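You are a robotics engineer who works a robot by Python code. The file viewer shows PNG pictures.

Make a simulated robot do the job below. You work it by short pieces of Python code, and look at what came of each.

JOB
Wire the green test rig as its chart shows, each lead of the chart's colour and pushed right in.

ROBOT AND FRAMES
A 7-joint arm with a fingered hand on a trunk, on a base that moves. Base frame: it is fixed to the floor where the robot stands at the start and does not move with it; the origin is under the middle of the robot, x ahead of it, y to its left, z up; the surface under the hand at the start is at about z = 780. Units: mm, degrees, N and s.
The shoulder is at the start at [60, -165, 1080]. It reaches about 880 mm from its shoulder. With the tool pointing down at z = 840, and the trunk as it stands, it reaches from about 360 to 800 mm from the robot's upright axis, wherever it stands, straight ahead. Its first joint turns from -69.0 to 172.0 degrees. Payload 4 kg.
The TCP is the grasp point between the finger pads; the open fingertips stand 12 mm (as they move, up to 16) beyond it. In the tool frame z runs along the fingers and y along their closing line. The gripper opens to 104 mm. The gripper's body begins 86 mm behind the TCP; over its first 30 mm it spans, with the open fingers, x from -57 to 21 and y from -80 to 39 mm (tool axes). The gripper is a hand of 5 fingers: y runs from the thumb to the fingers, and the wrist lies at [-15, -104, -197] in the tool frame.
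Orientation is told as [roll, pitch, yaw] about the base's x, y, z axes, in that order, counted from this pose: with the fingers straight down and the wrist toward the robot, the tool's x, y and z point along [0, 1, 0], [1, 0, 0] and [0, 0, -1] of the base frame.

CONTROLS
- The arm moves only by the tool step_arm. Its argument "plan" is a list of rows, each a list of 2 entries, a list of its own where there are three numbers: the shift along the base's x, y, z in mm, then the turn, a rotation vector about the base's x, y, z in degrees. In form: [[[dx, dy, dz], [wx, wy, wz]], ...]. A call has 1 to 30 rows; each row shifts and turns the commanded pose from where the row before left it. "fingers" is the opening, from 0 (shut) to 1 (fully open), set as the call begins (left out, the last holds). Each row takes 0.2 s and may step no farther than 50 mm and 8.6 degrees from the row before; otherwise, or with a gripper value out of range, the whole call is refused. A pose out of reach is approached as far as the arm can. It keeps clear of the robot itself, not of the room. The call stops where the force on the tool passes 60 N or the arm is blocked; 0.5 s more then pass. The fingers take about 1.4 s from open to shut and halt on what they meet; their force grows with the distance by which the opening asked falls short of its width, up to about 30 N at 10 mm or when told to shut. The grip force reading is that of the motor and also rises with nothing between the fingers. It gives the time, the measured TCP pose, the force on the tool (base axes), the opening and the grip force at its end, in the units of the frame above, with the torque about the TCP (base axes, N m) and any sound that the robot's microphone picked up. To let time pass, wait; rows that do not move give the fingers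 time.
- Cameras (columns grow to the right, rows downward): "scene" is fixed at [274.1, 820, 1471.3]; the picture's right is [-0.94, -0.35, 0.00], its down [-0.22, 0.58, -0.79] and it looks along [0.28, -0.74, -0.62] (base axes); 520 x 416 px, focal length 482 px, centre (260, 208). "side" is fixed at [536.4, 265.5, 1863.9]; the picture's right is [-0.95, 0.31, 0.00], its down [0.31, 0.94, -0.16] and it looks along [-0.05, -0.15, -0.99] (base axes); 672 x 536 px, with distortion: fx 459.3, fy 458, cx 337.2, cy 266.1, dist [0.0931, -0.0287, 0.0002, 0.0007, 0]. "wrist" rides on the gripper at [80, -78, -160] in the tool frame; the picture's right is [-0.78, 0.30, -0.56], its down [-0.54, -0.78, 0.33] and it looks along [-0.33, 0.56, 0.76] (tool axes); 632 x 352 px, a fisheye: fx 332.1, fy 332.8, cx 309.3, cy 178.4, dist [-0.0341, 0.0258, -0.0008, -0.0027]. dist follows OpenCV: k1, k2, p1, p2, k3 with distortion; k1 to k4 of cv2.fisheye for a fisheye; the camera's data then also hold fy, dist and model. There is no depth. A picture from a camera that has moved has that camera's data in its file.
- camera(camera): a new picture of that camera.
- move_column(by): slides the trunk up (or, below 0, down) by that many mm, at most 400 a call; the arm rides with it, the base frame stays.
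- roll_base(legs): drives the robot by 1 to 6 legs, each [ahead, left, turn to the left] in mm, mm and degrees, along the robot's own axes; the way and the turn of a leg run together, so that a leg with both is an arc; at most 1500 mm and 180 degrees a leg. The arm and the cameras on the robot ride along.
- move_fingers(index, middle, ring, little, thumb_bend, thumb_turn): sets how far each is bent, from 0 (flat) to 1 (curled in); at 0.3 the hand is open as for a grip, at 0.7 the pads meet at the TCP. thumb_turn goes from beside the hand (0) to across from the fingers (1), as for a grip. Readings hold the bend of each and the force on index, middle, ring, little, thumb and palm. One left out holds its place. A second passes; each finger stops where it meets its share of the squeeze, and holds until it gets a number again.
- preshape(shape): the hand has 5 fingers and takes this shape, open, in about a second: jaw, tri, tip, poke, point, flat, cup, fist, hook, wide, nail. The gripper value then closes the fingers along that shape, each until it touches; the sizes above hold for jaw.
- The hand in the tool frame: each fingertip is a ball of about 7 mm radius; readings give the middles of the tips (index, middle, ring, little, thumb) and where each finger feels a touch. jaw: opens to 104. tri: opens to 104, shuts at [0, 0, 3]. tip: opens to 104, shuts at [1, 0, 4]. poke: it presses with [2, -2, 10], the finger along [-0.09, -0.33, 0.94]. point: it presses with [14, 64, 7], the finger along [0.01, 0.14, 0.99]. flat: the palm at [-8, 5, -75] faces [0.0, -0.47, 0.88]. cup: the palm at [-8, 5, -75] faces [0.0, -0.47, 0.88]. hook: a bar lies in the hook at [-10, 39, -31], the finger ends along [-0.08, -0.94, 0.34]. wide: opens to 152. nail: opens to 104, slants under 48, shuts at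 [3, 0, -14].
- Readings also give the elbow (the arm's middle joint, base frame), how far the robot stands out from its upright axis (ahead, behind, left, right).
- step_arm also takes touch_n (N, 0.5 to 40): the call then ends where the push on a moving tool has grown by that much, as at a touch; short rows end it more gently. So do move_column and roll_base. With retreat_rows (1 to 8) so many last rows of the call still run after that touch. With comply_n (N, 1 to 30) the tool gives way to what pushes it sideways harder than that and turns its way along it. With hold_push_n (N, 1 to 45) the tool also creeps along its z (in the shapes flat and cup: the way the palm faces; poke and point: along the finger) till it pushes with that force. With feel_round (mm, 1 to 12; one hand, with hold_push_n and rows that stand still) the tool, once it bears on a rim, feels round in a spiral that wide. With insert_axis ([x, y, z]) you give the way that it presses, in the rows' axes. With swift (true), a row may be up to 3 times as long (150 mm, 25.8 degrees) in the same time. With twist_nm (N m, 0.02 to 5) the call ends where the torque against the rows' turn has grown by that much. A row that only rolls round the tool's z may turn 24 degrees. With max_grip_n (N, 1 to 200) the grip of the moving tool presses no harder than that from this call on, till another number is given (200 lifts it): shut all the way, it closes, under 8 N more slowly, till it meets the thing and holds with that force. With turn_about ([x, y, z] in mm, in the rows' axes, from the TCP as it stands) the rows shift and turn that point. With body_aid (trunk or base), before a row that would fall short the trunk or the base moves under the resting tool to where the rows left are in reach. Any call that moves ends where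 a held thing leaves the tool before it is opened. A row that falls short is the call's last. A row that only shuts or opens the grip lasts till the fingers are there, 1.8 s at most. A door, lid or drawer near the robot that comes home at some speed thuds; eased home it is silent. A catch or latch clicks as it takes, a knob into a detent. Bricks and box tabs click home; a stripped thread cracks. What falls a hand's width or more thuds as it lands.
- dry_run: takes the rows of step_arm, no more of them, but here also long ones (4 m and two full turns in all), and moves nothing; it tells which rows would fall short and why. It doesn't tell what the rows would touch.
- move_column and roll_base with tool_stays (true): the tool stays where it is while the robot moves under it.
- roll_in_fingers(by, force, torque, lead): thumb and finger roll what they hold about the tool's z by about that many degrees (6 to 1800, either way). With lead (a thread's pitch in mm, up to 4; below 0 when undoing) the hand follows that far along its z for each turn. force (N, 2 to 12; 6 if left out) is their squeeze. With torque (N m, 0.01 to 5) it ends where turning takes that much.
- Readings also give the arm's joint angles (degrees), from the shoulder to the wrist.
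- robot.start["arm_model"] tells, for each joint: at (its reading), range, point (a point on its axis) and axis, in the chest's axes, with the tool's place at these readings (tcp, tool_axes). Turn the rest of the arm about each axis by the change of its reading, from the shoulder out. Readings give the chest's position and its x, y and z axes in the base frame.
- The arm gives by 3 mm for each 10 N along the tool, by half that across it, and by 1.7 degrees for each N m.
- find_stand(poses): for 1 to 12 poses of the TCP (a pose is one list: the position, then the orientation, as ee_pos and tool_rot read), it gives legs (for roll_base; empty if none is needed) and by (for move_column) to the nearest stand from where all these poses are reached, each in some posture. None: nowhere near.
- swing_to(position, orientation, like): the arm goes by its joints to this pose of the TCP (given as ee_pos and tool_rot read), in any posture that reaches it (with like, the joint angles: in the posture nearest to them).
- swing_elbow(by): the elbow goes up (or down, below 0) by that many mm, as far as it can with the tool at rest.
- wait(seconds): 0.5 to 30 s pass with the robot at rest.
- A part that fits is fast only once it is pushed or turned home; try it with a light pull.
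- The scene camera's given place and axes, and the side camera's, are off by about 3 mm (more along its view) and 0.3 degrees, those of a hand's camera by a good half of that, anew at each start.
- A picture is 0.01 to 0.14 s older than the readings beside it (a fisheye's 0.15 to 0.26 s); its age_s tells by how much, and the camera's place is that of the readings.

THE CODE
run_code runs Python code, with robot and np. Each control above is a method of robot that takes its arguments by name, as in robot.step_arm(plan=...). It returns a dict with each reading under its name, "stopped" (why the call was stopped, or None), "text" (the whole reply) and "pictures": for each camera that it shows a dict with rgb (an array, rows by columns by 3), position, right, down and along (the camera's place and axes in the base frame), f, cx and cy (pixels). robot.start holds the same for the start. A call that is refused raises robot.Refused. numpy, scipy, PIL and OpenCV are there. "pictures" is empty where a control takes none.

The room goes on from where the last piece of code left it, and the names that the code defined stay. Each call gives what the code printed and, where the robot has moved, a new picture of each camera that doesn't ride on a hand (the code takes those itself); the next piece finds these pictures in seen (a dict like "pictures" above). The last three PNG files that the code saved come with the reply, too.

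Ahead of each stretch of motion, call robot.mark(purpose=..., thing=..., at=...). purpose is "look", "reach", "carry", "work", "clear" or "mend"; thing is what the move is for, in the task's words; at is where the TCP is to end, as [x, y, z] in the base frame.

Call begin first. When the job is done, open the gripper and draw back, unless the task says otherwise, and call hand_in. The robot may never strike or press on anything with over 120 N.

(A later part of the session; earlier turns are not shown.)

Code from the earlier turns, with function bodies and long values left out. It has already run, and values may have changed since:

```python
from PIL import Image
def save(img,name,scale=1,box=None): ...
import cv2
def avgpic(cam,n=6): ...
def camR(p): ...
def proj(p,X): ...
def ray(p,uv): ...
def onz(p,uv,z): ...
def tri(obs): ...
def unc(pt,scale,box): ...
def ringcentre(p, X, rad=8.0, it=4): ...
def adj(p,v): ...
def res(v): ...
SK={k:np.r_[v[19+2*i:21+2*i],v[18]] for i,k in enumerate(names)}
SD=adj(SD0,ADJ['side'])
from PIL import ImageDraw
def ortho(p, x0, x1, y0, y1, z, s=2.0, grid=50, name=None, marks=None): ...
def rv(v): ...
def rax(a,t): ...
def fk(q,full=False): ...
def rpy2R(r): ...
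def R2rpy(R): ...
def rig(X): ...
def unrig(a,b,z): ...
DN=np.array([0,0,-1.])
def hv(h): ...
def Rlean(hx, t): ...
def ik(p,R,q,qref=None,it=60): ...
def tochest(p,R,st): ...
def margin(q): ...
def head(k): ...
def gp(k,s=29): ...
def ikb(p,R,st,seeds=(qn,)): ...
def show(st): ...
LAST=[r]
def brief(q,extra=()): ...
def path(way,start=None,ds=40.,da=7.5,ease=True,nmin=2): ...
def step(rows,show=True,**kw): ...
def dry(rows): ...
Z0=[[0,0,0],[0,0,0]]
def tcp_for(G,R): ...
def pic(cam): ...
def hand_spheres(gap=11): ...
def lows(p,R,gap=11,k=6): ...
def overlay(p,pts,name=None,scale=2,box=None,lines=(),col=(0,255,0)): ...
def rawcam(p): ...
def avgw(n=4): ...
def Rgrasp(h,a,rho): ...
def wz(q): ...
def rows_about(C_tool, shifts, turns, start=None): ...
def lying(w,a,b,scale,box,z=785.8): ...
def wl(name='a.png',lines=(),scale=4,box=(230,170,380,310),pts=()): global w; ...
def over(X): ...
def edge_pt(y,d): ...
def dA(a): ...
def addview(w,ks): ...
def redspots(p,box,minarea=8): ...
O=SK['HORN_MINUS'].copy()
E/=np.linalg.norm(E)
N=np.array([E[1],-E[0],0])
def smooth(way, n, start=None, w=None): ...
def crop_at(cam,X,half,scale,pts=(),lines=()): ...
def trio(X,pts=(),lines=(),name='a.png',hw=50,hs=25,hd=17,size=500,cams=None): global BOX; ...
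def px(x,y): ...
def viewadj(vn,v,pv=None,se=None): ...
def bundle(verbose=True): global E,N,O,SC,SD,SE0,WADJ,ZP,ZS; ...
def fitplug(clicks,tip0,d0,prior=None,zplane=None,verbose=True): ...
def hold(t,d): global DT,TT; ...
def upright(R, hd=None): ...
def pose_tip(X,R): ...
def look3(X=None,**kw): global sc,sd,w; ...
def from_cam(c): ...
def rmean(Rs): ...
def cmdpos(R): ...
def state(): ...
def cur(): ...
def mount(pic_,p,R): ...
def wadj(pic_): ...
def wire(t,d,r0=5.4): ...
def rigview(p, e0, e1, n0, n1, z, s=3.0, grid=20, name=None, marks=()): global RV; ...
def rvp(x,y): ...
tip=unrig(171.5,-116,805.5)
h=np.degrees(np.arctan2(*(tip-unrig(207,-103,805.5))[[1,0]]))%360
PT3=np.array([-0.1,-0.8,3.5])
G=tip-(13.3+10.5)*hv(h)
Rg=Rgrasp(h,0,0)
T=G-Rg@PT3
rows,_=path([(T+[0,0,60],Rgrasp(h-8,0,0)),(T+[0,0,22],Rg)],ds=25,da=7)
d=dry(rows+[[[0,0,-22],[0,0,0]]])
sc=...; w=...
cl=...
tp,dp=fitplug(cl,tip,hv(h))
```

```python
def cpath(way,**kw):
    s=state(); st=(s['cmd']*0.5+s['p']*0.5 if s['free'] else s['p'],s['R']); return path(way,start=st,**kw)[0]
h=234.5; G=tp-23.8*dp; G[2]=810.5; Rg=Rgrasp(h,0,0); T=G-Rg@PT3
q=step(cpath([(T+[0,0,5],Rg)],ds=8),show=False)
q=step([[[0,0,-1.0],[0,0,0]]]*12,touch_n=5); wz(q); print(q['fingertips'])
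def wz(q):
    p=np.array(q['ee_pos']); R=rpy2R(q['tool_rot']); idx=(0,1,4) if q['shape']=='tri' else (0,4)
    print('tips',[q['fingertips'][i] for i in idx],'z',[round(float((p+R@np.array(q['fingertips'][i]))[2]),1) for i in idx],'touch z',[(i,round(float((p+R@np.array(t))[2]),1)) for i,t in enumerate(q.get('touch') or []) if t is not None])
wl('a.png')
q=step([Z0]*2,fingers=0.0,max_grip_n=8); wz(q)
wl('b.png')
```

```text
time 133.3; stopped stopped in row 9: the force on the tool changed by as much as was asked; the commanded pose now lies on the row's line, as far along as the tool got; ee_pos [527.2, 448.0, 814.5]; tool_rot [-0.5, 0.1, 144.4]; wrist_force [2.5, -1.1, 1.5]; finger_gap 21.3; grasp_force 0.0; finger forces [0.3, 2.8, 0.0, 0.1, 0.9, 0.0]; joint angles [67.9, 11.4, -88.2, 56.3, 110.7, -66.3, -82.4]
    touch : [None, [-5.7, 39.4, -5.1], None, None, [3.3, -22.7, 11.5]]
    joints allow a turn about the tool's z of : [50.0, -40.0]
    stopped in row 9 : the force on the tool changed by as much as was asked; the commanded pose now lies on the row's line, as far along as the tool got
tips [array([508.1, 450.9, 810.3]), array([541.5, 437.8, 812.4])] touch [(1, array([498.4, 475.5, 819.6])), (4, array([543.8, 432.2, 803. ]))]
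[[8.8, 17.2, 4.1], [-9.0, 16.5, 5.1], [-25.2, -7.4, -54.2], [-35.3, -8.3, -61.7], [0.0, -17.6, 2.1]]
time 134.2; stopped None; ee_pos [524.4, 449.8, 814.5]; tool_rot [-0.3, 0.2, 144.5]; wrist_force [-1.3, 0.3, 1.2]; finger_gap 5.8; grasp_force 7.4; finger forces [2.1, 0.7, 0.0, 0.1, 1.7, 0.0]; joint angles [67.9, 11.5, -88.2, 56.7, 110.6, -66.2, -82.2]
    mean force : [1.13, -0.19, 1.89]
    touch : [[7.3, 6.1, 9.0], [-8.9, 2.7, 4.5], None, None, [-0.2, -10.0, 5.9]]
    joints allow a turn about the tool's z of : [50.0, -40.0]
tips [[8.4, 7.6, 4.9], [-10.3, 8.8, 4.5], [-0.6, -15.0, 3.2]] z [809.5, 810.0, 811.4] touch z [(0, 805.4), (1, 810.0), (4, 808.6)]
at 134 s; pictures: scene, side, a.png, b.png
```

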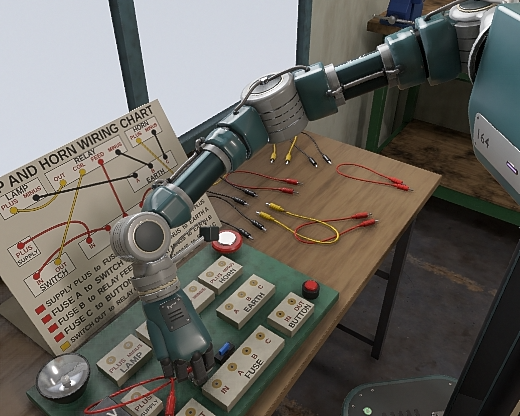

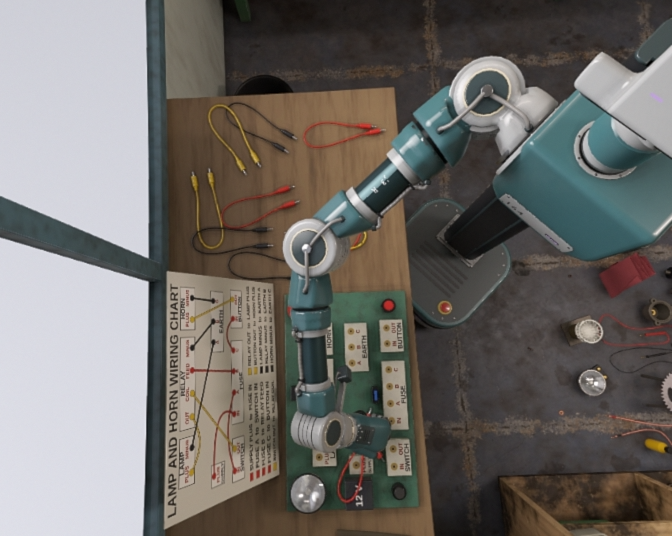

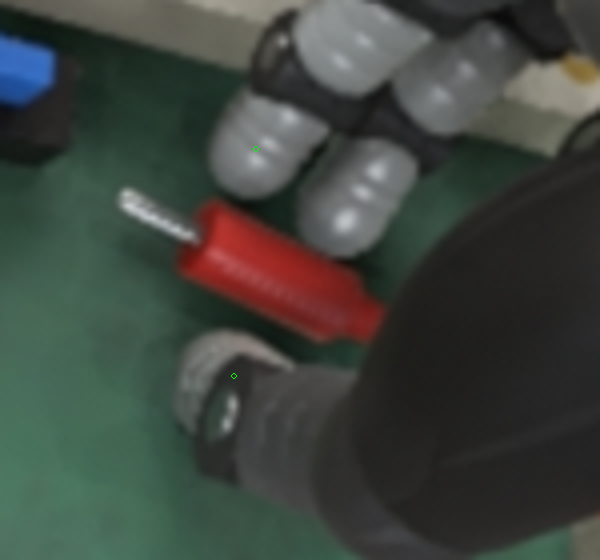

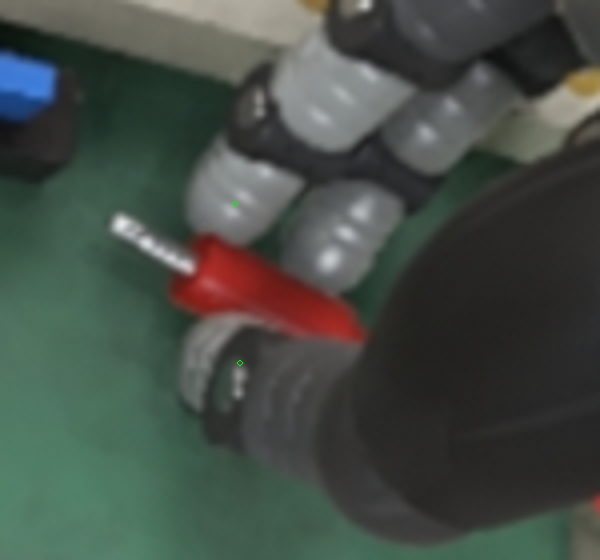

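```python
q=step([[[0,0,0.3],[0,0,0]]]+[Z0]*3,fingers=0.0,max_grip_n=14); wz(q)
wl('b.png')
```

```text
time 135.3; stopped None; ee_pos [527.2, 450.2, 814.7]; tool_rot [-0.3, 0.2, 144.5]; wrist_force [-0.9, -1.3, 0.6]; finger_gap 7.2; grasp_force 14.1; finger forces [6.1, 5.9, 0.0, 0.1, 11.8, 0.0]; joint angles [67.9, 11.3, -88.2, 56.4, 110.6, -66.3, -82.2]
    mean force : [0.02, -0.13, 0.82]
    touch : [[7.9, 3.9, 4.5], [-7.8, 4.7, 4.4], None, None, [-0.1, -7.2, 3.9]]
    joints allow a turn about the tool's z of : [50.0, -40.0]
tips [[7.5, 9.0, 3.8], [-7.8, 8.9, 3.9], [0.1, -11.8, 2.0]] z [810.8, 810.8, 812.7] touch z [(0, 810.1), (1, 810.3), (4, 810.8)]
at 135 s; pictures: scene, side, b.png
```

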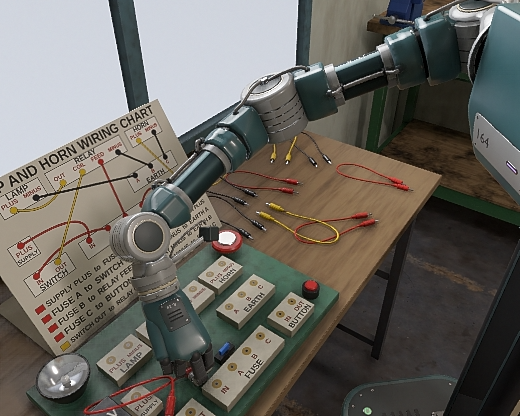

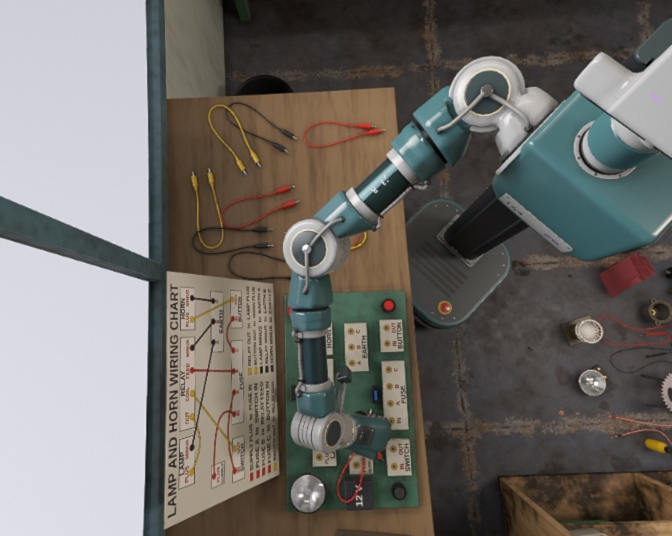

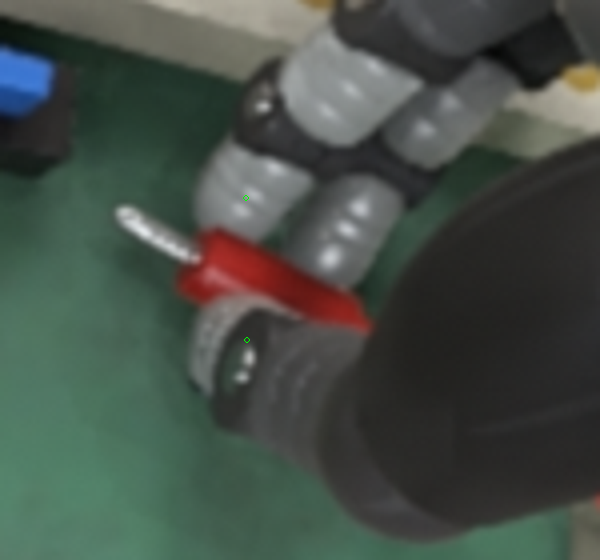

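```python
EP=rv([0,0,SE0[2]])@np.array([246.9,-130,780.])+np.r_[SE0[:2],0]; EH=165.4+SE0[2]; EO=hv(EH); EA=np.array([EO[1],-EO[0],0])  # EA: along the edge, to the left
def edge_at(e_):
    X=unrig(e_,-228,780); return X-((X-EP)@EO)*EO
print(rig(edge_at(140)),rig(edge_at(-300)))
p,R=cur(); TT=np.array([23.6,-1.3,6.0]); DT=np.array([1.,0,0])
Re=Rlean(EH,-5); Xe=edge_at(140)+17*EO; Xe[2]=797; PIV=np.array([0,-1.3,6.0])
way=[(p+[0,0,8],R),(p+[-3,0,32],Rlean(225,0)),(unrig(160,-190,852),Rlean(185,-3)),(Xe-Re@PIV+[0,0,35],Re),(Xe-Re@PIV,Re)]
rows=cpath(way,ds=20,da=7); d=dry(rows+[[[0,0,-40],[0,0,0]]])
if 'every row is in reach' in d['text']:
    robot.mark(purpose='carry',thing='red lead, plug for FUSE A: to the table edge',at=(Xe-Re@PIV).round().tolist())
    q=step(rows+[Z0]*2); wz(q)
    w=avgw(3); sc=pic('scene'); p,R=cur(); t=p+R@TT
    trio(Xe,lines=wire(t,R@DT)+[[edge_at(x) for x in range(60,240,10)]],hw=70,hs=35,cams=(w,sc),size=600)
```

```text
[ 139.85 -232.97  780.  ] [-299.73 -219.35  780.  ]
DRY: every row is in reach
fingertips at the last pose, as now bent (base frame): [[371.0, 447.0, 758.0], [386.0, 443.0, 760.0], [393.0, 425.0, 829.0], [403.0, 423.0, 835.0], [373.0, 425.0, 761.0]]
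time 138.9; stopped None; ee_pos [375.7, 437.0, 803.2]; tool_rot [-4.7, 0.1, 75.5]; wrist_force [0.3, 1.2, -0.5]; finger_gap 6.9; grasp_force 14.2; finger forces [5.0, 6.1, 0.1, 0.0, 11.2, 0.0]; joint angles [59.0, 17.0, -98.9, 107.7, 22.8, -63.5, 55.8]
    mean force : [0.41, -0.16, 0.2]
    touch : [[7.7, 4.4, 5.4], [-8.8, 5.4, 4.3], None, None, [-1.1, -7.0, 4.1]]
    joints allow a turn about the tool's z of : [120.0, -210.0]
tips [[9.1, 8.8, 3.3], [-9.7, 8.6, 4.0], [-0.9, -11.2, 3.0]] z [799.2, 800.0, 800.3] touch z [(0, 797.2), (1, 799.6), (4, 799.2)]
at 139 s; pictures: scene, side, a.png
```

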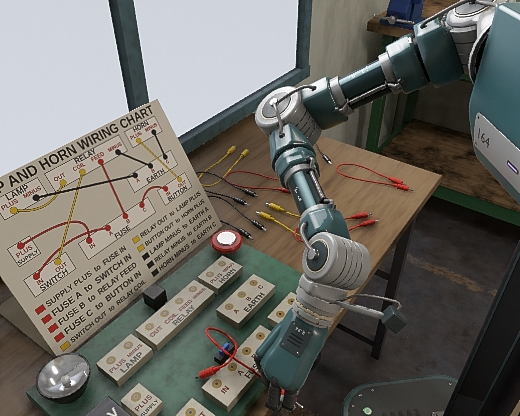

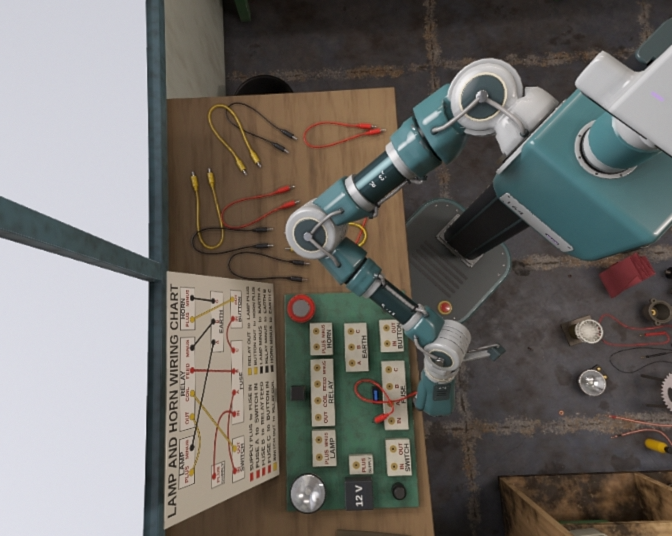

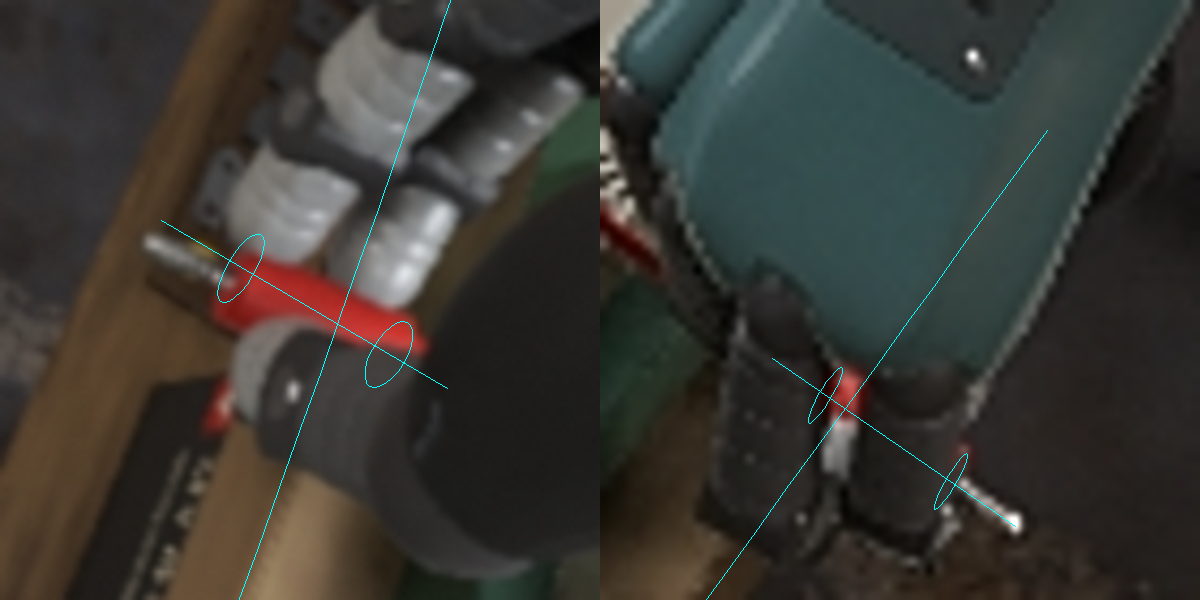

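```python
overlay(w,[edge_at(x) for x in range(40,420,20)],'a.png',2.4,(60,0,500,352))
rigview(SD,-120,420,-280,-160,780,2.5,name='b.png',marks=[edge_at(x) for x in range(-100,420,40)])
```

```text
at 139 s; pictures: a.png, b.png
```

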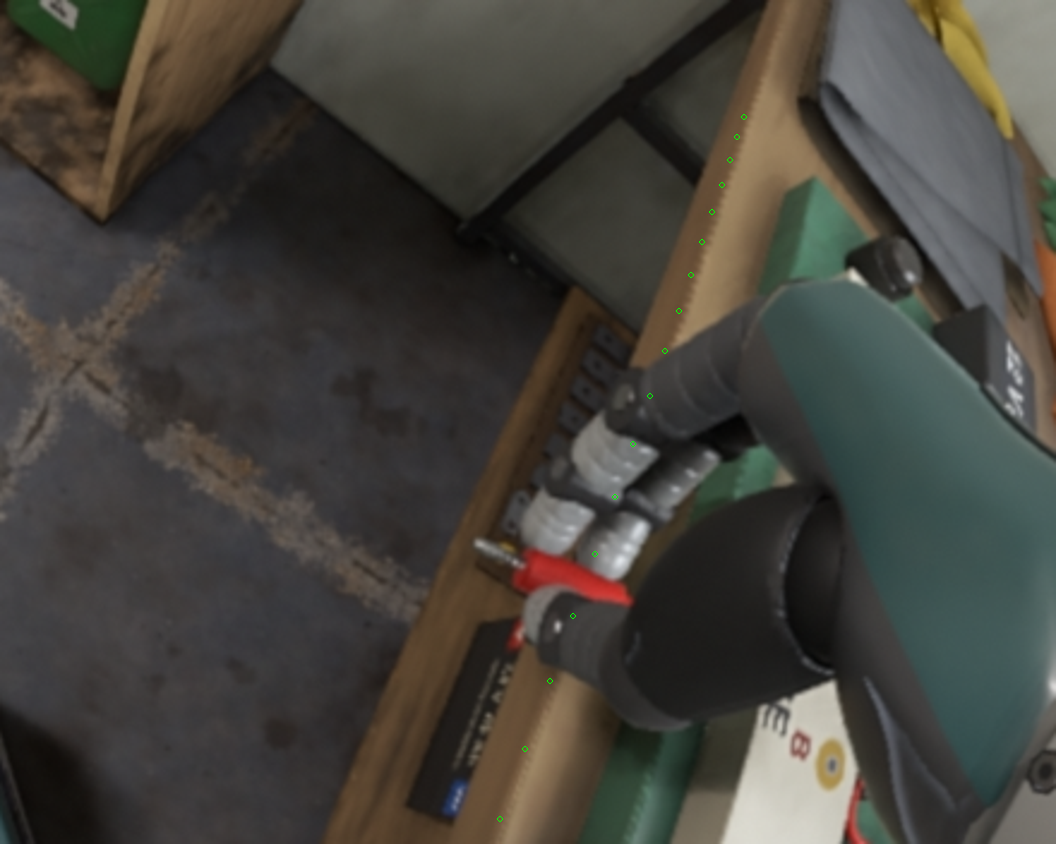

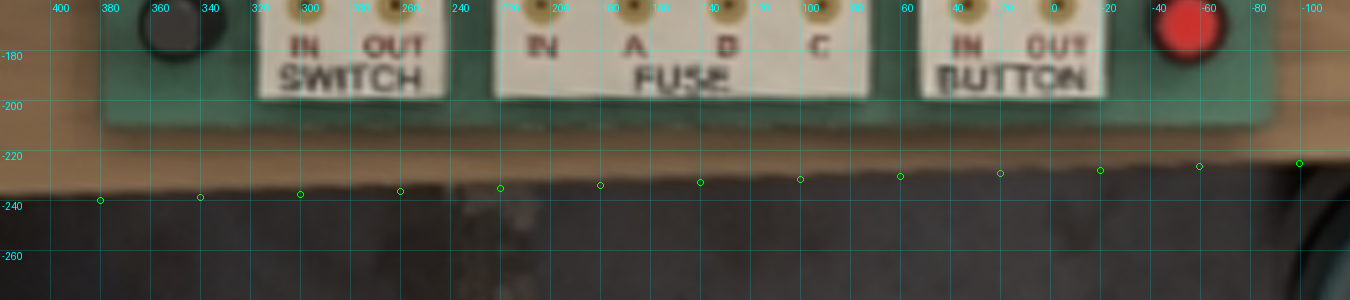

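```python
EP=unrig(-300,-219.8,780); _b=unrig(140,-231.6,780); EA=(_b-EP)/np.linalg.norm(_b-EP); EO=np.array([-EA[1],EA[0],0]); EH=np.degrees(np.arctan2(EO[1],EO[0])); print(EH)
p,R=cur(); print('pivot now out by',(p+R@PIV-EP)@EO,'middle tip out by',(p+R@np.array(LAST[0]['fingertips'][1])-EP)@EO)
Xe=edge_at(140)+18*EO; Xe[2]=786
robot.mark(purpose='work',thing='red lead, plug for FUSE A: tip it in the fingers on the table edge',at=(Xe-Re@PIV-[0,0,23]).round().tolist())
rows=cpath([(Xe-Re@PIV,Re)],ds=5,ease=False)+[[[0,0,-3],[0,0,0]]]*4
q=step(rows+[Z0]*2,touch_n=7); wz(q)
w=avgw(3); sc=pic('scene'); p,R=cur(); t=p+R@TT
trio(p+R@PIV,lines=[[t,t-51*R@DT]],hw=60,hs=30,cams=(w,sc),size=600); print('pivot z',(p+R@PIV)[2])
```

```text
165.23988388523787
pivot now out by 18.484344776371007 middle tip out by 9.030355711620318
time 140.7; stopped stopped in row 7: the held thing left the tool; the commanded pose is now the measured one; ee_pos [376.5, 436.6, 786.9]; tool_rot [-5.2, -0.2, 75.5]; wrist_force [-0.1, -0.3, 0.1]; finger_gap 0.0; grasp_force 9.4; finger forces [0.1, 0.1, 0.1, 0.1, 0.0, 0.0]; joint angles [57.2, 16.7, -99.5, 105.7, 20.5, -62.1, 55.9]
    joints allow a turn about the tool's z of : [80.0, -50.0]
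    stopped in row 7 : the held thing left the tool; the commanded pose is now the measured one
tips [[8.2, 4.3, 4.1], [-8.1, 3.6, 4.2], [0.0, -6.9, 3.3]] z [782.1, 783.5, 783.6] touch z []
pivot z 781.4191690156777
at 142 s; pictures: scene, side, a.png
```

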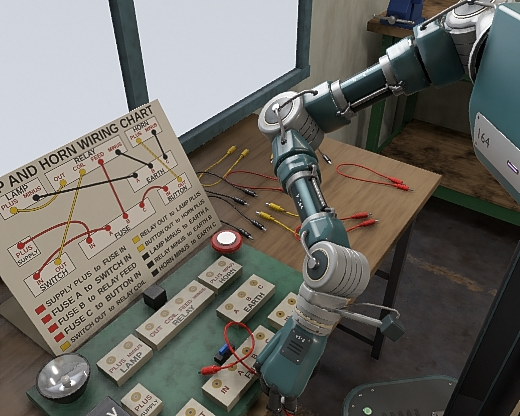

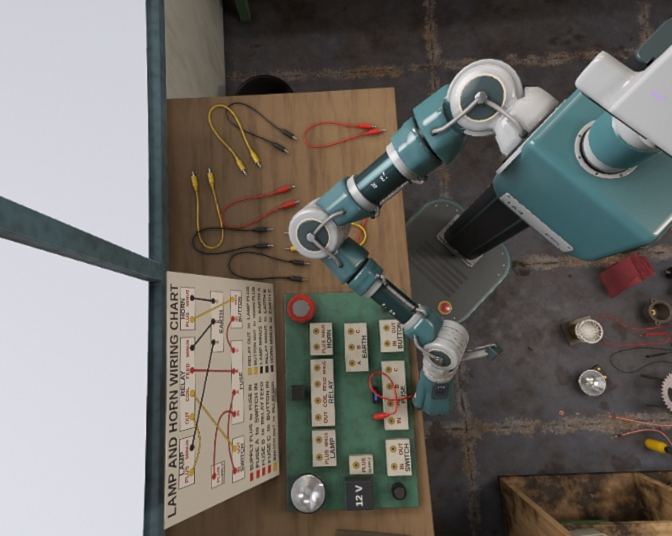

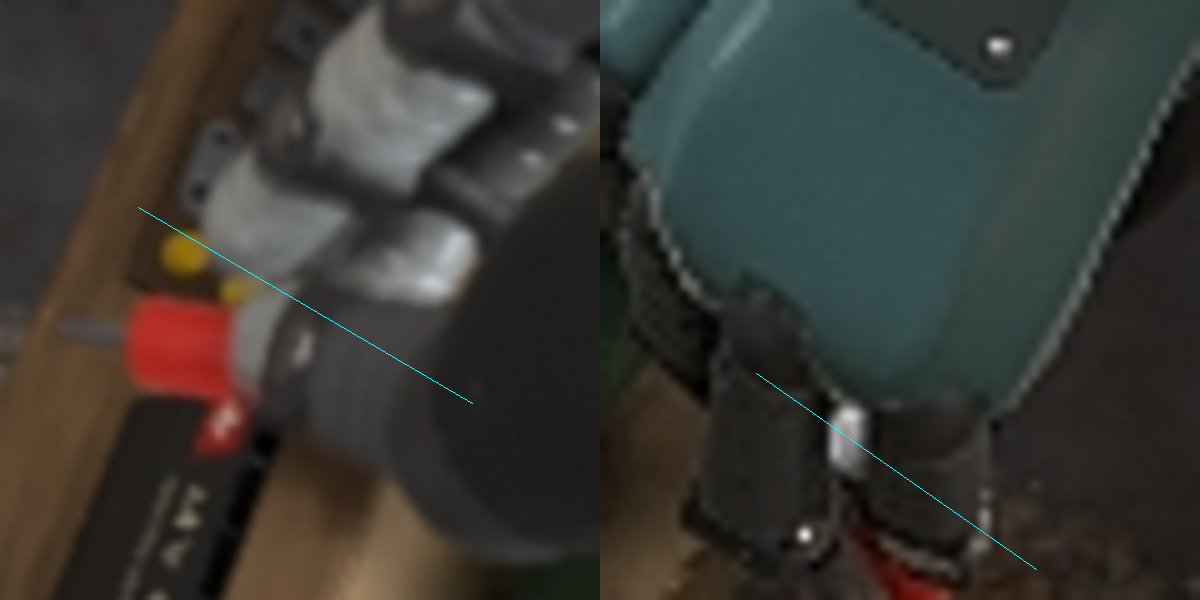

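```python
w=avgw(3); sc=pic('scene'); sd=pic('side'); p,R=cur()
trio(p+[0,0,-35],hw=80,hs=40,cams=(w,sc),size=600)
rigview(sd,40,300,-260,-60,819,3,name='b.png')
```

```text
at 142 s; pictures: a.png, b.png
```

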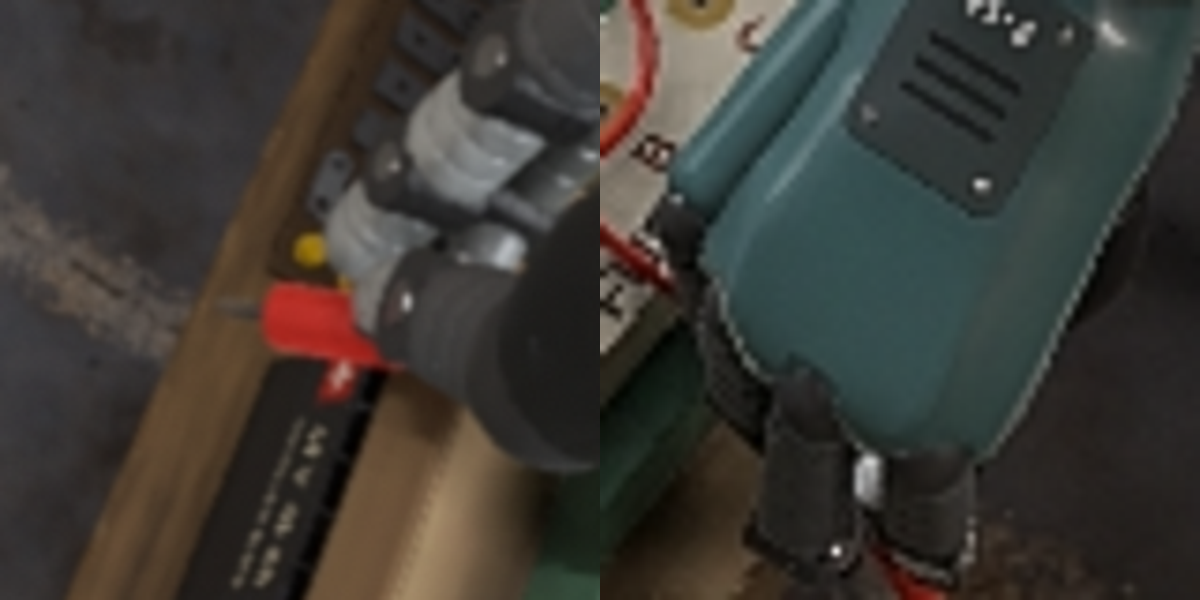

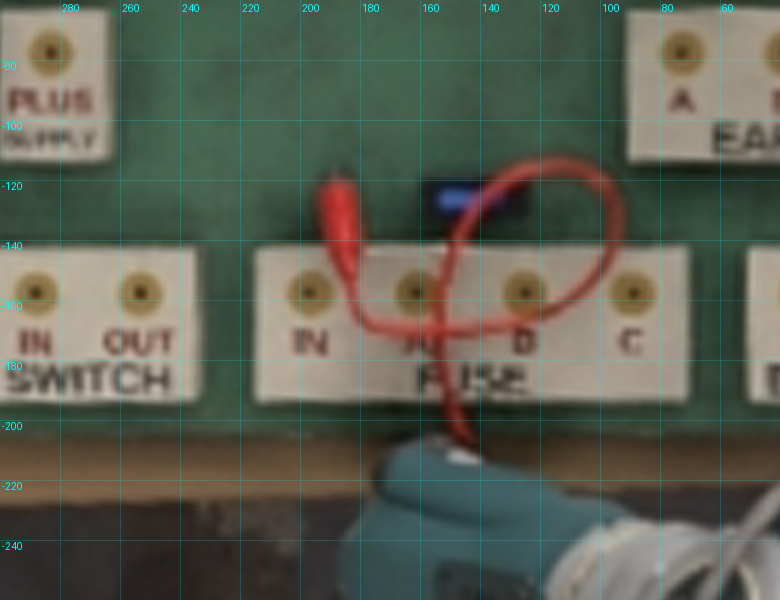

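```python
cl0=[('tip',px(216,305)),('front',px(268,316)),('axis',px(380,345)),('axis',px(888,563)),('axis',px(925,597))]
d0=np.cos(np.radians(55))*EO+np.sin(np.radians(55))*DN
tp,dp=fitplug(cl0,edge_at(140)+51*d0,d0); print(rig(tp),'droop',np.degrees(np.arcsin(-dp[2])),'tail out/z',(tp-51*dp-EP)@EO,(tp-51*dp)[2])
p,R=cur(); Rn=Rlean(EH,-22)
rows=cpath([(p+8*EO+[0,0,6],Rlean(EH,-10)),(p+14*EO+[0,0,12],Rn)],ds=6,da=6)
robot.mark(purpose='mend',thing='red lead, plug for FUSE A: grip it where it hangs',at=(tp-28*dp).round().tolist())
q=step(rows+[Z0]*3,fingers=0.22); wz(q)
w=avgw(3); sc=pic('scene'); trio(tp-25*dp,hw=70,hs=30,cams=(w,sc),size=600,pts=[tp,tp-13.3*dp,tp-39.8*dp,tp-51*dp])
```

```text
tip [368.9  437.76 732.58] dir [-0.43  0.2  -0.88] | tool: tip [12.15 -1.75 53.94] a 57.0 b 4.7 grip from tip 48.6 axis off pinch [-14.82  -4.66  10.07] | sd [0.73 0.38 1.1  2.71 0.8 ] rms 1.15
[ 139.39 -257.61  732.58] droop 61.82201729732985 tail out/z 2.3182630465085166 777.5322961709742
time 144.2; stopped None; ee_pos [365.1, 441.8, 797.3]; tool_rot [-21.7, 0.1, 75.4]; wrist_force [0.5, -0.2, -0.6]; finger_gap 22.8; grasp_force 0.2; finger forces [0.0, 0.0, 0.0, 0.1, 0.0, 0.0]; joint angles [57.7, 7.7, -104.3, 106.0, 11.3, -80.6, 56.3]
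    mean force : [-0.17, -0.01, -0.02]
    joints allow a turn about the tool's z of : [70.0, -170.0]
tips [[9.7, 17.6, 3.9], [-8.8, 18.4, 3.9], [0.3, -19.8, 2.2]] z [790.1, 796.9, 795.2] touch z []
at 144 s; pictures: scene, side, a.png
```

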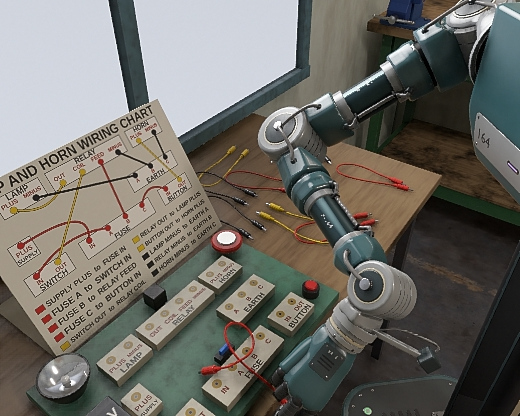

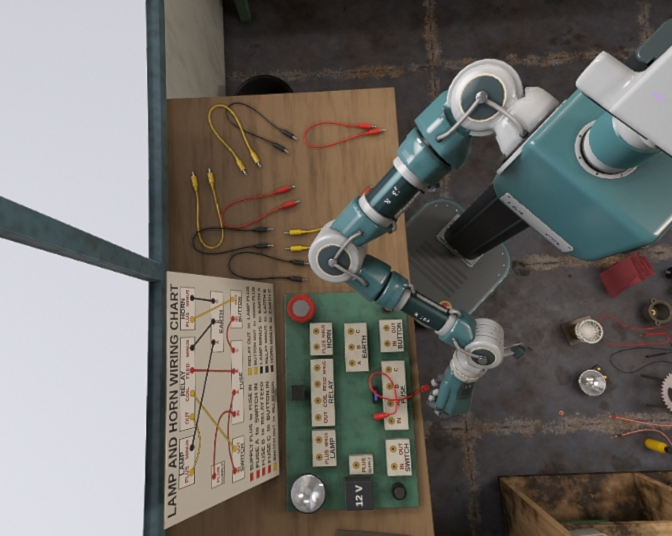

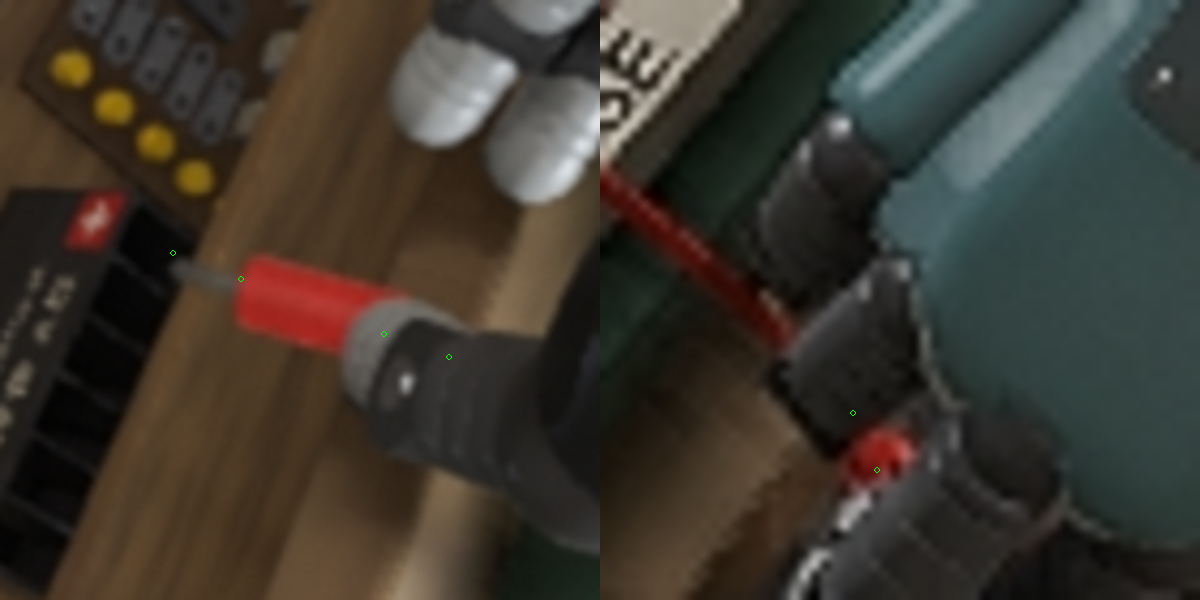

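```python
cl=cl0+[('tip',px(171,265)),('front',px(247,292)),('axis',px(350,315)),('rear',px(878,462))]
tp,dp=fitplug(cl,tp,dp); print(rig(tp),'droop',np.degrees(np.arcsin(-dp[2])),'heading',np.degrees(np.arctan2(dp[1],dp[0])),'tail out/z',(tp-51*dp-EP)@EO,(tp-51*dp)[2])
sd=pic('side'); trio(tp-25*dp,hw=60,hs=25,hd=17,lines=wire(tp,dp))
def Rfor(d,a,hd):
    # tool pose in which the plug direction d lies at angle a in the x-z plane, with tool y level and near heading hd-90
    y=hv(hd-90); y=y-(y@d)*d; y/=np.linalg.norm(y); u=np.cross(d,y); c,s=np.cos(np.radians(a)),np.sin(np.radians(a))
    x=c*d-s*u; return np.array([x,y,np.cross(x,y)]).T
Rg=Rfor(dp,58,EH); G=tp-29.5*dp; T=G-Rg@PT3; print(R2rpy(Rg),Rg.T@dp)
def spheres3(gap=11):
    hh=gap/2+6.5; o=hh-12
    D=hand_spheres(gap)
    D.update({'itip':([8.5,hh,4],7.5),'iDIP':([10,hh+15-.2*o,-10],8),'iPIP':([11,hh+26-.6*o,-34],9),'iP1':([11,33,-58],10),'iMCP':([11,29,-85],12),
      'mtip':([-9,hh,4],7.5),'mDIP':([-9,hh+16-.2*o,-11],8),'mPIP':([-9,hh+29-.6*o,-35],9),'ttip':([0,-hh,3],8.5)})
    return D
for nm,(c,rad) in spheres3(20).items():
    X=T+Rg@np.array(c); o_=(X-EP)@EO
    if o_-rad<8: print(nm,'out %.1f z %.1f r %.1f'%(o_,X[2],rad))
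```

```text
tip [367.53 436.1  734.97] dir [-0.48  0.16 -0.86] | tool: tip [19.1  -4.34 59.64] a 37.9 b 1.7 grip from tip 49.2 axis off pinch [-20.26  -4.68  26.24] | sd [0.54 0.24 0.67 1.64 0.51] rms 1.84
[ 137.41 -258.46  734.97] droop 59.63317449039526 heading 162.11517740694606 tail out/z 1.1784694245390082 778.9749903330143
[-1.66 -1.36 74.44] [0.53 0.   0.85]
ttip out 12.4 z 760.5 r 8.5
tIP out 13.1 z 780.3 r 9.5
tMCP out 14.1 z 811.1 r 12.0
tbase out 15.2 z 848.0 r 17.0
mPIP out 3.7 z 800.2 r 9.0
mDIP out 3.1 z 775.9 r 8.0
rPIP out -15.1 z 803.6 r 9.0
rDIP out -13.8 z 800.9 r 8.5
lPIP out -32.8 z 814.0 r 9.0
lDIP out -27.5 z 810.3 r 8.0
lMCP out -32.5 z 853.7 r 12.0
palm1 out -26.4 z 869.6 r 17.0
palm2 out 20.6 z 873.5 r 20.0
flange out 2.2 z 902.8 r 42.0
drum out 4.5 z 958.8 r 68.0
mtip out 2.9 z 760.6 r 7.5
at 144 s; pictures: a.png
```

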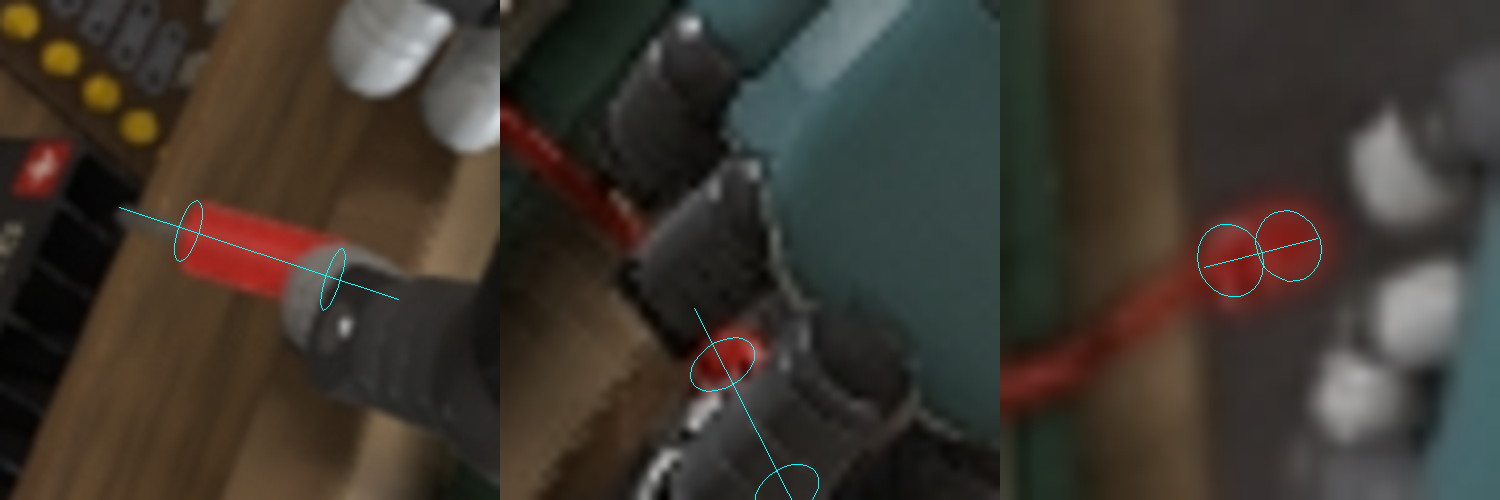

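```python
tp=tp+1.0*EO+0.6*EA*0
def boxd(X,lo,hi):
    v=np.maximum(np.maximum(np.array(lo)-X,X-np.array(hi)),0); return np.linalg.norm(v)
BLK={'board':((-87,-207.5,780),(372,72,802)),'HORN':((-17,-35.5,802),(52,14.2,819.4)),'RELAY':((62,-35.5,802),(203,14.2,819.4)),'LAMP':((212,-35.5,802),(283,14.2,819.4)),
'EARTH':((-15,-113.7,802),(90,-64,819.4)),'SUPPLY':((263,-113.7,802),(303,-64,819.4)),'BUTTON':((-20,-193.8,802),(50,-144,819.4)),'FUSE':((71,-193.8,802),(215,-144,819.4)),'SWITCH':((235,-193.8,802),(306,-144,819.4)),
'12V':((305,-112,802),(368,-50,835)),'relaycube':((117,27,802),(147,57,832)),'fuse':((123,-134,802),(161,-118,822)),'knob':((321,-181,802),(351,-151,827)),'button':((-67,-181,802),(-37,-151,825)),'horn':((-82,2,802),(-22,62,833)),'lamp':((290,-13,802),(365,62,845))}
PLUGGED=set()
def clear(p,R,sph,k=5):
    out=[]
    for nm,(c,rad) in sph.items():
        X=p+R@np.array(c,float); Xr=rig(X); o_=(X-EP)@EO
        out.append((np.hypot(max(o_,0),max(X[2]-780,0,750-X[2]))-rad,nm,'table'))
        for b,(lo,hi) in BLK.items(): out.append((boxd(Xr,lo,hi)-rad,nm,b))
        for s_ in PLUGGED:
            Sr=rig(SK[s_]); out.append((np.hypot(np.linalg.norm(Xr[:2]-Sr[:2]),max(0,X[2]-857))-5.4-rad,nm,s_))
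        if -120<Xr[0]<310 and X[2]<1060: out.append((((95-Xr[1])*0.858+(X[2]-782)*0.513)-rad,nm,'chart'))
    out.sort(); return [(round(float(a),1),b,c) for a,b,c in out[:k]]
Rg=Rfor(dp,52,EH); G=tp-23.0*dp; T=G-Rg@PT3; print(R2rpy(Rg),clear(T,Rg,spheres3(20)),clear(T-25*Rg[:,2],Rg,spheres3(20),2))
rows=cpath([(T-22*Rg[:,2],Rg),(T-6*Rg[:,2],Rg),(T,Rg)],ds=6,da=5); dry(rows)
q=step(rows+[Z0]*2,touch_n=3,fingers=0.2); wz(q)
w=avgw(3); sc=pic('scene'); p,R=cur(); trio(tp-25*dp,hw=60,hs=25,cams=(w,sc),lines=wire(tp,dp),pts=[p+R@PT3],size=600)
```

```text
[-7.66 -1.36 74.44] [(-0.3, 'mtip', 'table'), (1.0, 'mDIP', 'table'), (1.1, 'lDIP', 'board'), (1.9, 'lPIP', 'board'), (6.8, 'lPIP', 'FUSE')] [(3.0, 'mtip', 'table'), (11.5, 'ttip', 'table')]
DRY: every row is in reach
fingertips at the last pose, as now bent (base frame): [[373.0, 453.0, 754.0], [391.0, 449.0, 756.0], [391.0, 420.0, 817.0], [401.0, 416.0, 825.0], [372.0, 415.0, 755.0]]
time 146.9; stopped stopped in row 10: the force on the tool changed by as much as was asked; the commanded pose now lies on the row's line, as far along as the tool got; ee_pos [376.1, 434.3, 759.5]; tool_rot [-8.1, -1.2, 74.1]; wrist_force [-0.4, -0.4, 1.6]; finger_gap 21.0; grasp_force 0.1; finger forces [0.1, 0.0, 0.0, 0.0, 0.0, 0.0]; joint angles [54.2, 15.7, -101.5, 103.2, 13.5, -62.8, 58.7]
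    mean force : [-0.19, 0.42, 2.9]
    joints allow a turn about the tool's z of : [90.0, -50.0]
    stopped in row 10 : the force on the tool changed by as much as was asked; the commanded pose now lies on the row's line, as far along as the tool got
tips [[9.0, 18.2, 4.8], [-9.2, 18.2, 4.3], [0.3, -19.8, 2.2]] z [753.9, 756.9, 756.9] touch z []
at 147 s; pictures: scene, side, a.png
```

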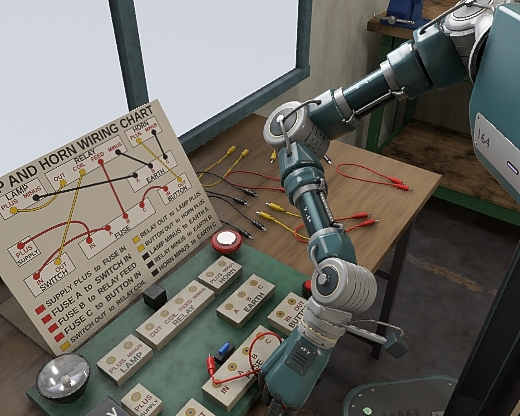

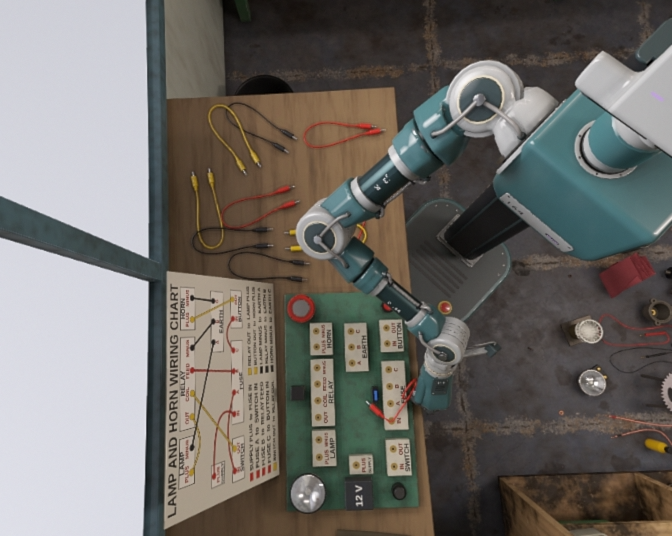

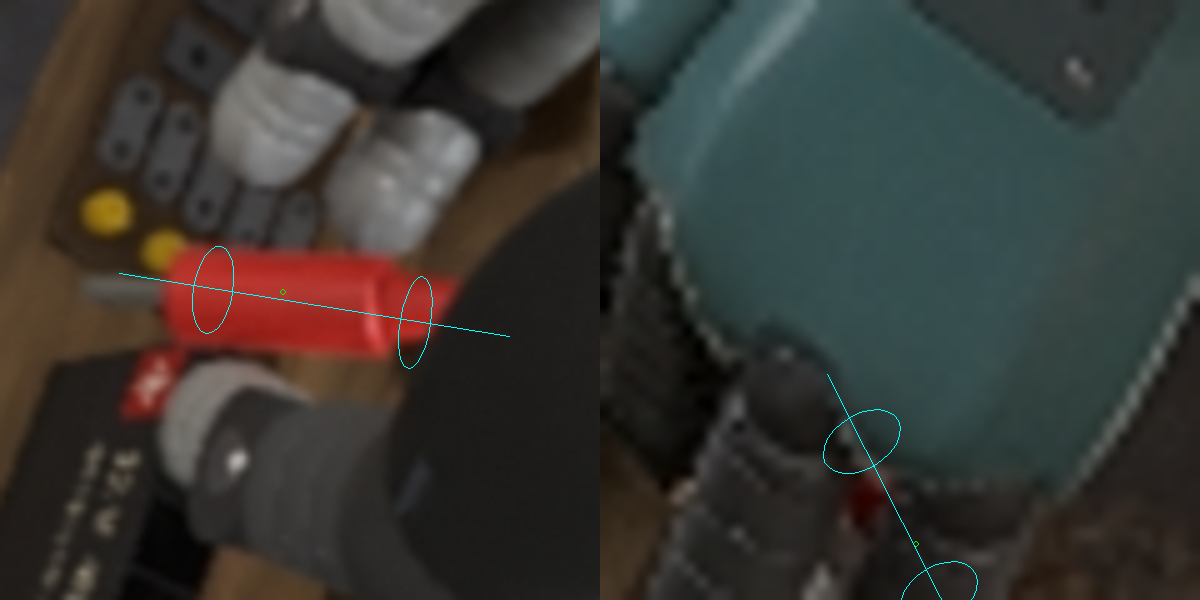

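```python
sd=pic('side'); cl=[('tip',px(80,288)),('front',px(178,295)),('rear',px(385,305)),('axis',px(450,307)),('axis',px(862,508))]
tp2,dp2=fitplug(cl,tp,dp); print(rig(tp2),'droop',np.degrees(np.arcsin(-dp2[2])),'heading',np.degrees(np.arctan2(dp2[1],dp2[0])),'tail out/z',(tp2-51*dp2-EP)@EO,(tp2-51*dp2)[2],'grip out',(tp2-28*dp2-EP)@EO)
print([round(float((p+R@np.array(LAST[0]['fingertips'][i])-EP)@EO),1) for i in (0,1,4)])
overlay(w,[],'b.png',2); rigview(sc,80,260,-260,-90,812,4,name='a.png')
```

```text
tip [364.31 434.54 729.67] dir [-0.56  0.03 -0.83] | tool: tip [15.47 -3.85 27.34] a 48.6 b -8.2 grip from tip 28.0 axis off pinch [-3.49  1.23  3.32] | sd [0.71 0.36 0.85 1.62 0.43] rms 0.12
[ 135.01 -261.12  729.67] droop 56.148457995998555 heading 177.08255028147778 tail out/z 1.83445133240547 772.0270362401061 grip out 14.37373335911575
[26.0, 8.1, 18.5]
at 147 s; pictures: b.png, a.png
```

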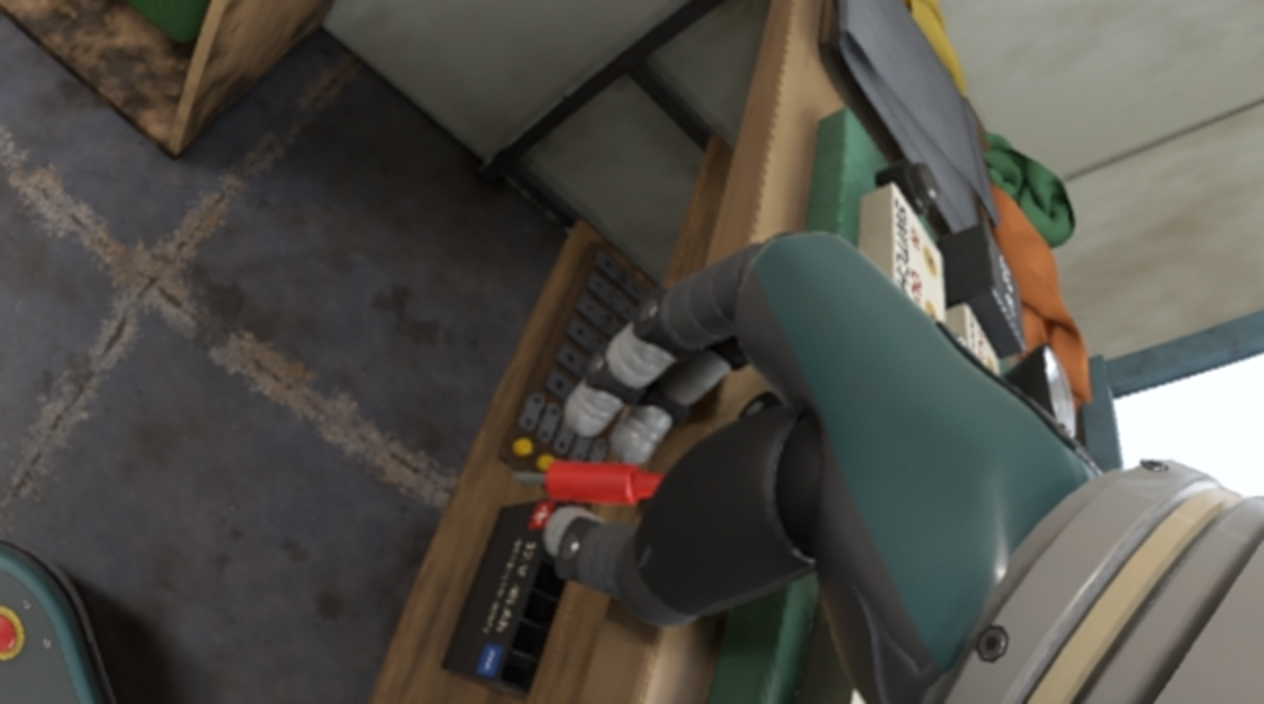

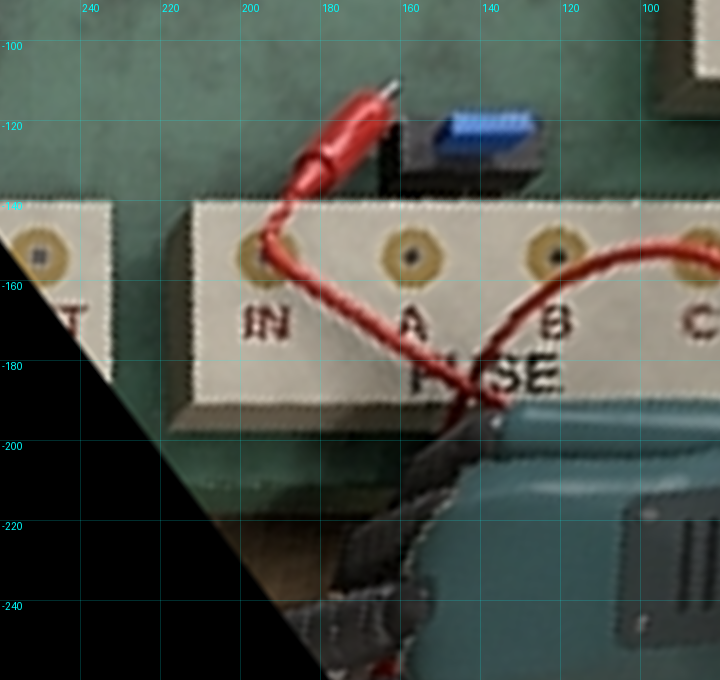

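```python
tp,dp=tp2+0.5*EO,dp2
Rg=rv([0,0,15])@Rlean(EH,-10); G=tp-27.0*dp; T=G-Rg@PT3; print(Rg.T@dp,clear(T,Rg,spheres3(18)))
q=step(cpath([(T,Rg)],ds=3,da=5)+[Z0]*2,touch_n=4,fingers=0.17); wz(q)
w=avgw(3); sc=pic('scene'); p,R=cur(); trio(tp-25*dp,hw=60,hs=25,cams=(w,sc),lines=wire(tp,dp),pts=[p+R@PT3],size=600)
```

```text
[0.69 0.03 0.72] [(2.8, 'tIP', 'table'), (3.3, 'ttip', 'table'), (3.6, 'mtip', 'table'), (4.5, 'lDIP', 'board'), (7.1, 'lPIP', 'board')]
time 148.3; stopped None; ee_pos [378.7, 433.2, 754.3]; tool_rot [-9.9, 0.1, 90.3]; wrist_force [0.4, 0.2, 0.7]; finger_gap 19.5; grasp_force 0.0; finger forces [0.0, 0.0, 0.0, 0.0, 0.1, 0.0]; joint angles [59.5, 17.0, -105.9, 101.9, 20.7, -50.7, 44.9]
    mean force : [-0.67, -0.25, 0.55]
    joints allow a turn about the tool's z of : [110.0, -30.0]
tips [[9.1, 15.7, 4.0], [-9.0, 16.4, 3.5], [-0.2, -17.4, 3.0]] z [748.8, 752.4, 751.4] touch z []
at 148 s; pictures: scene, side, a.png
```

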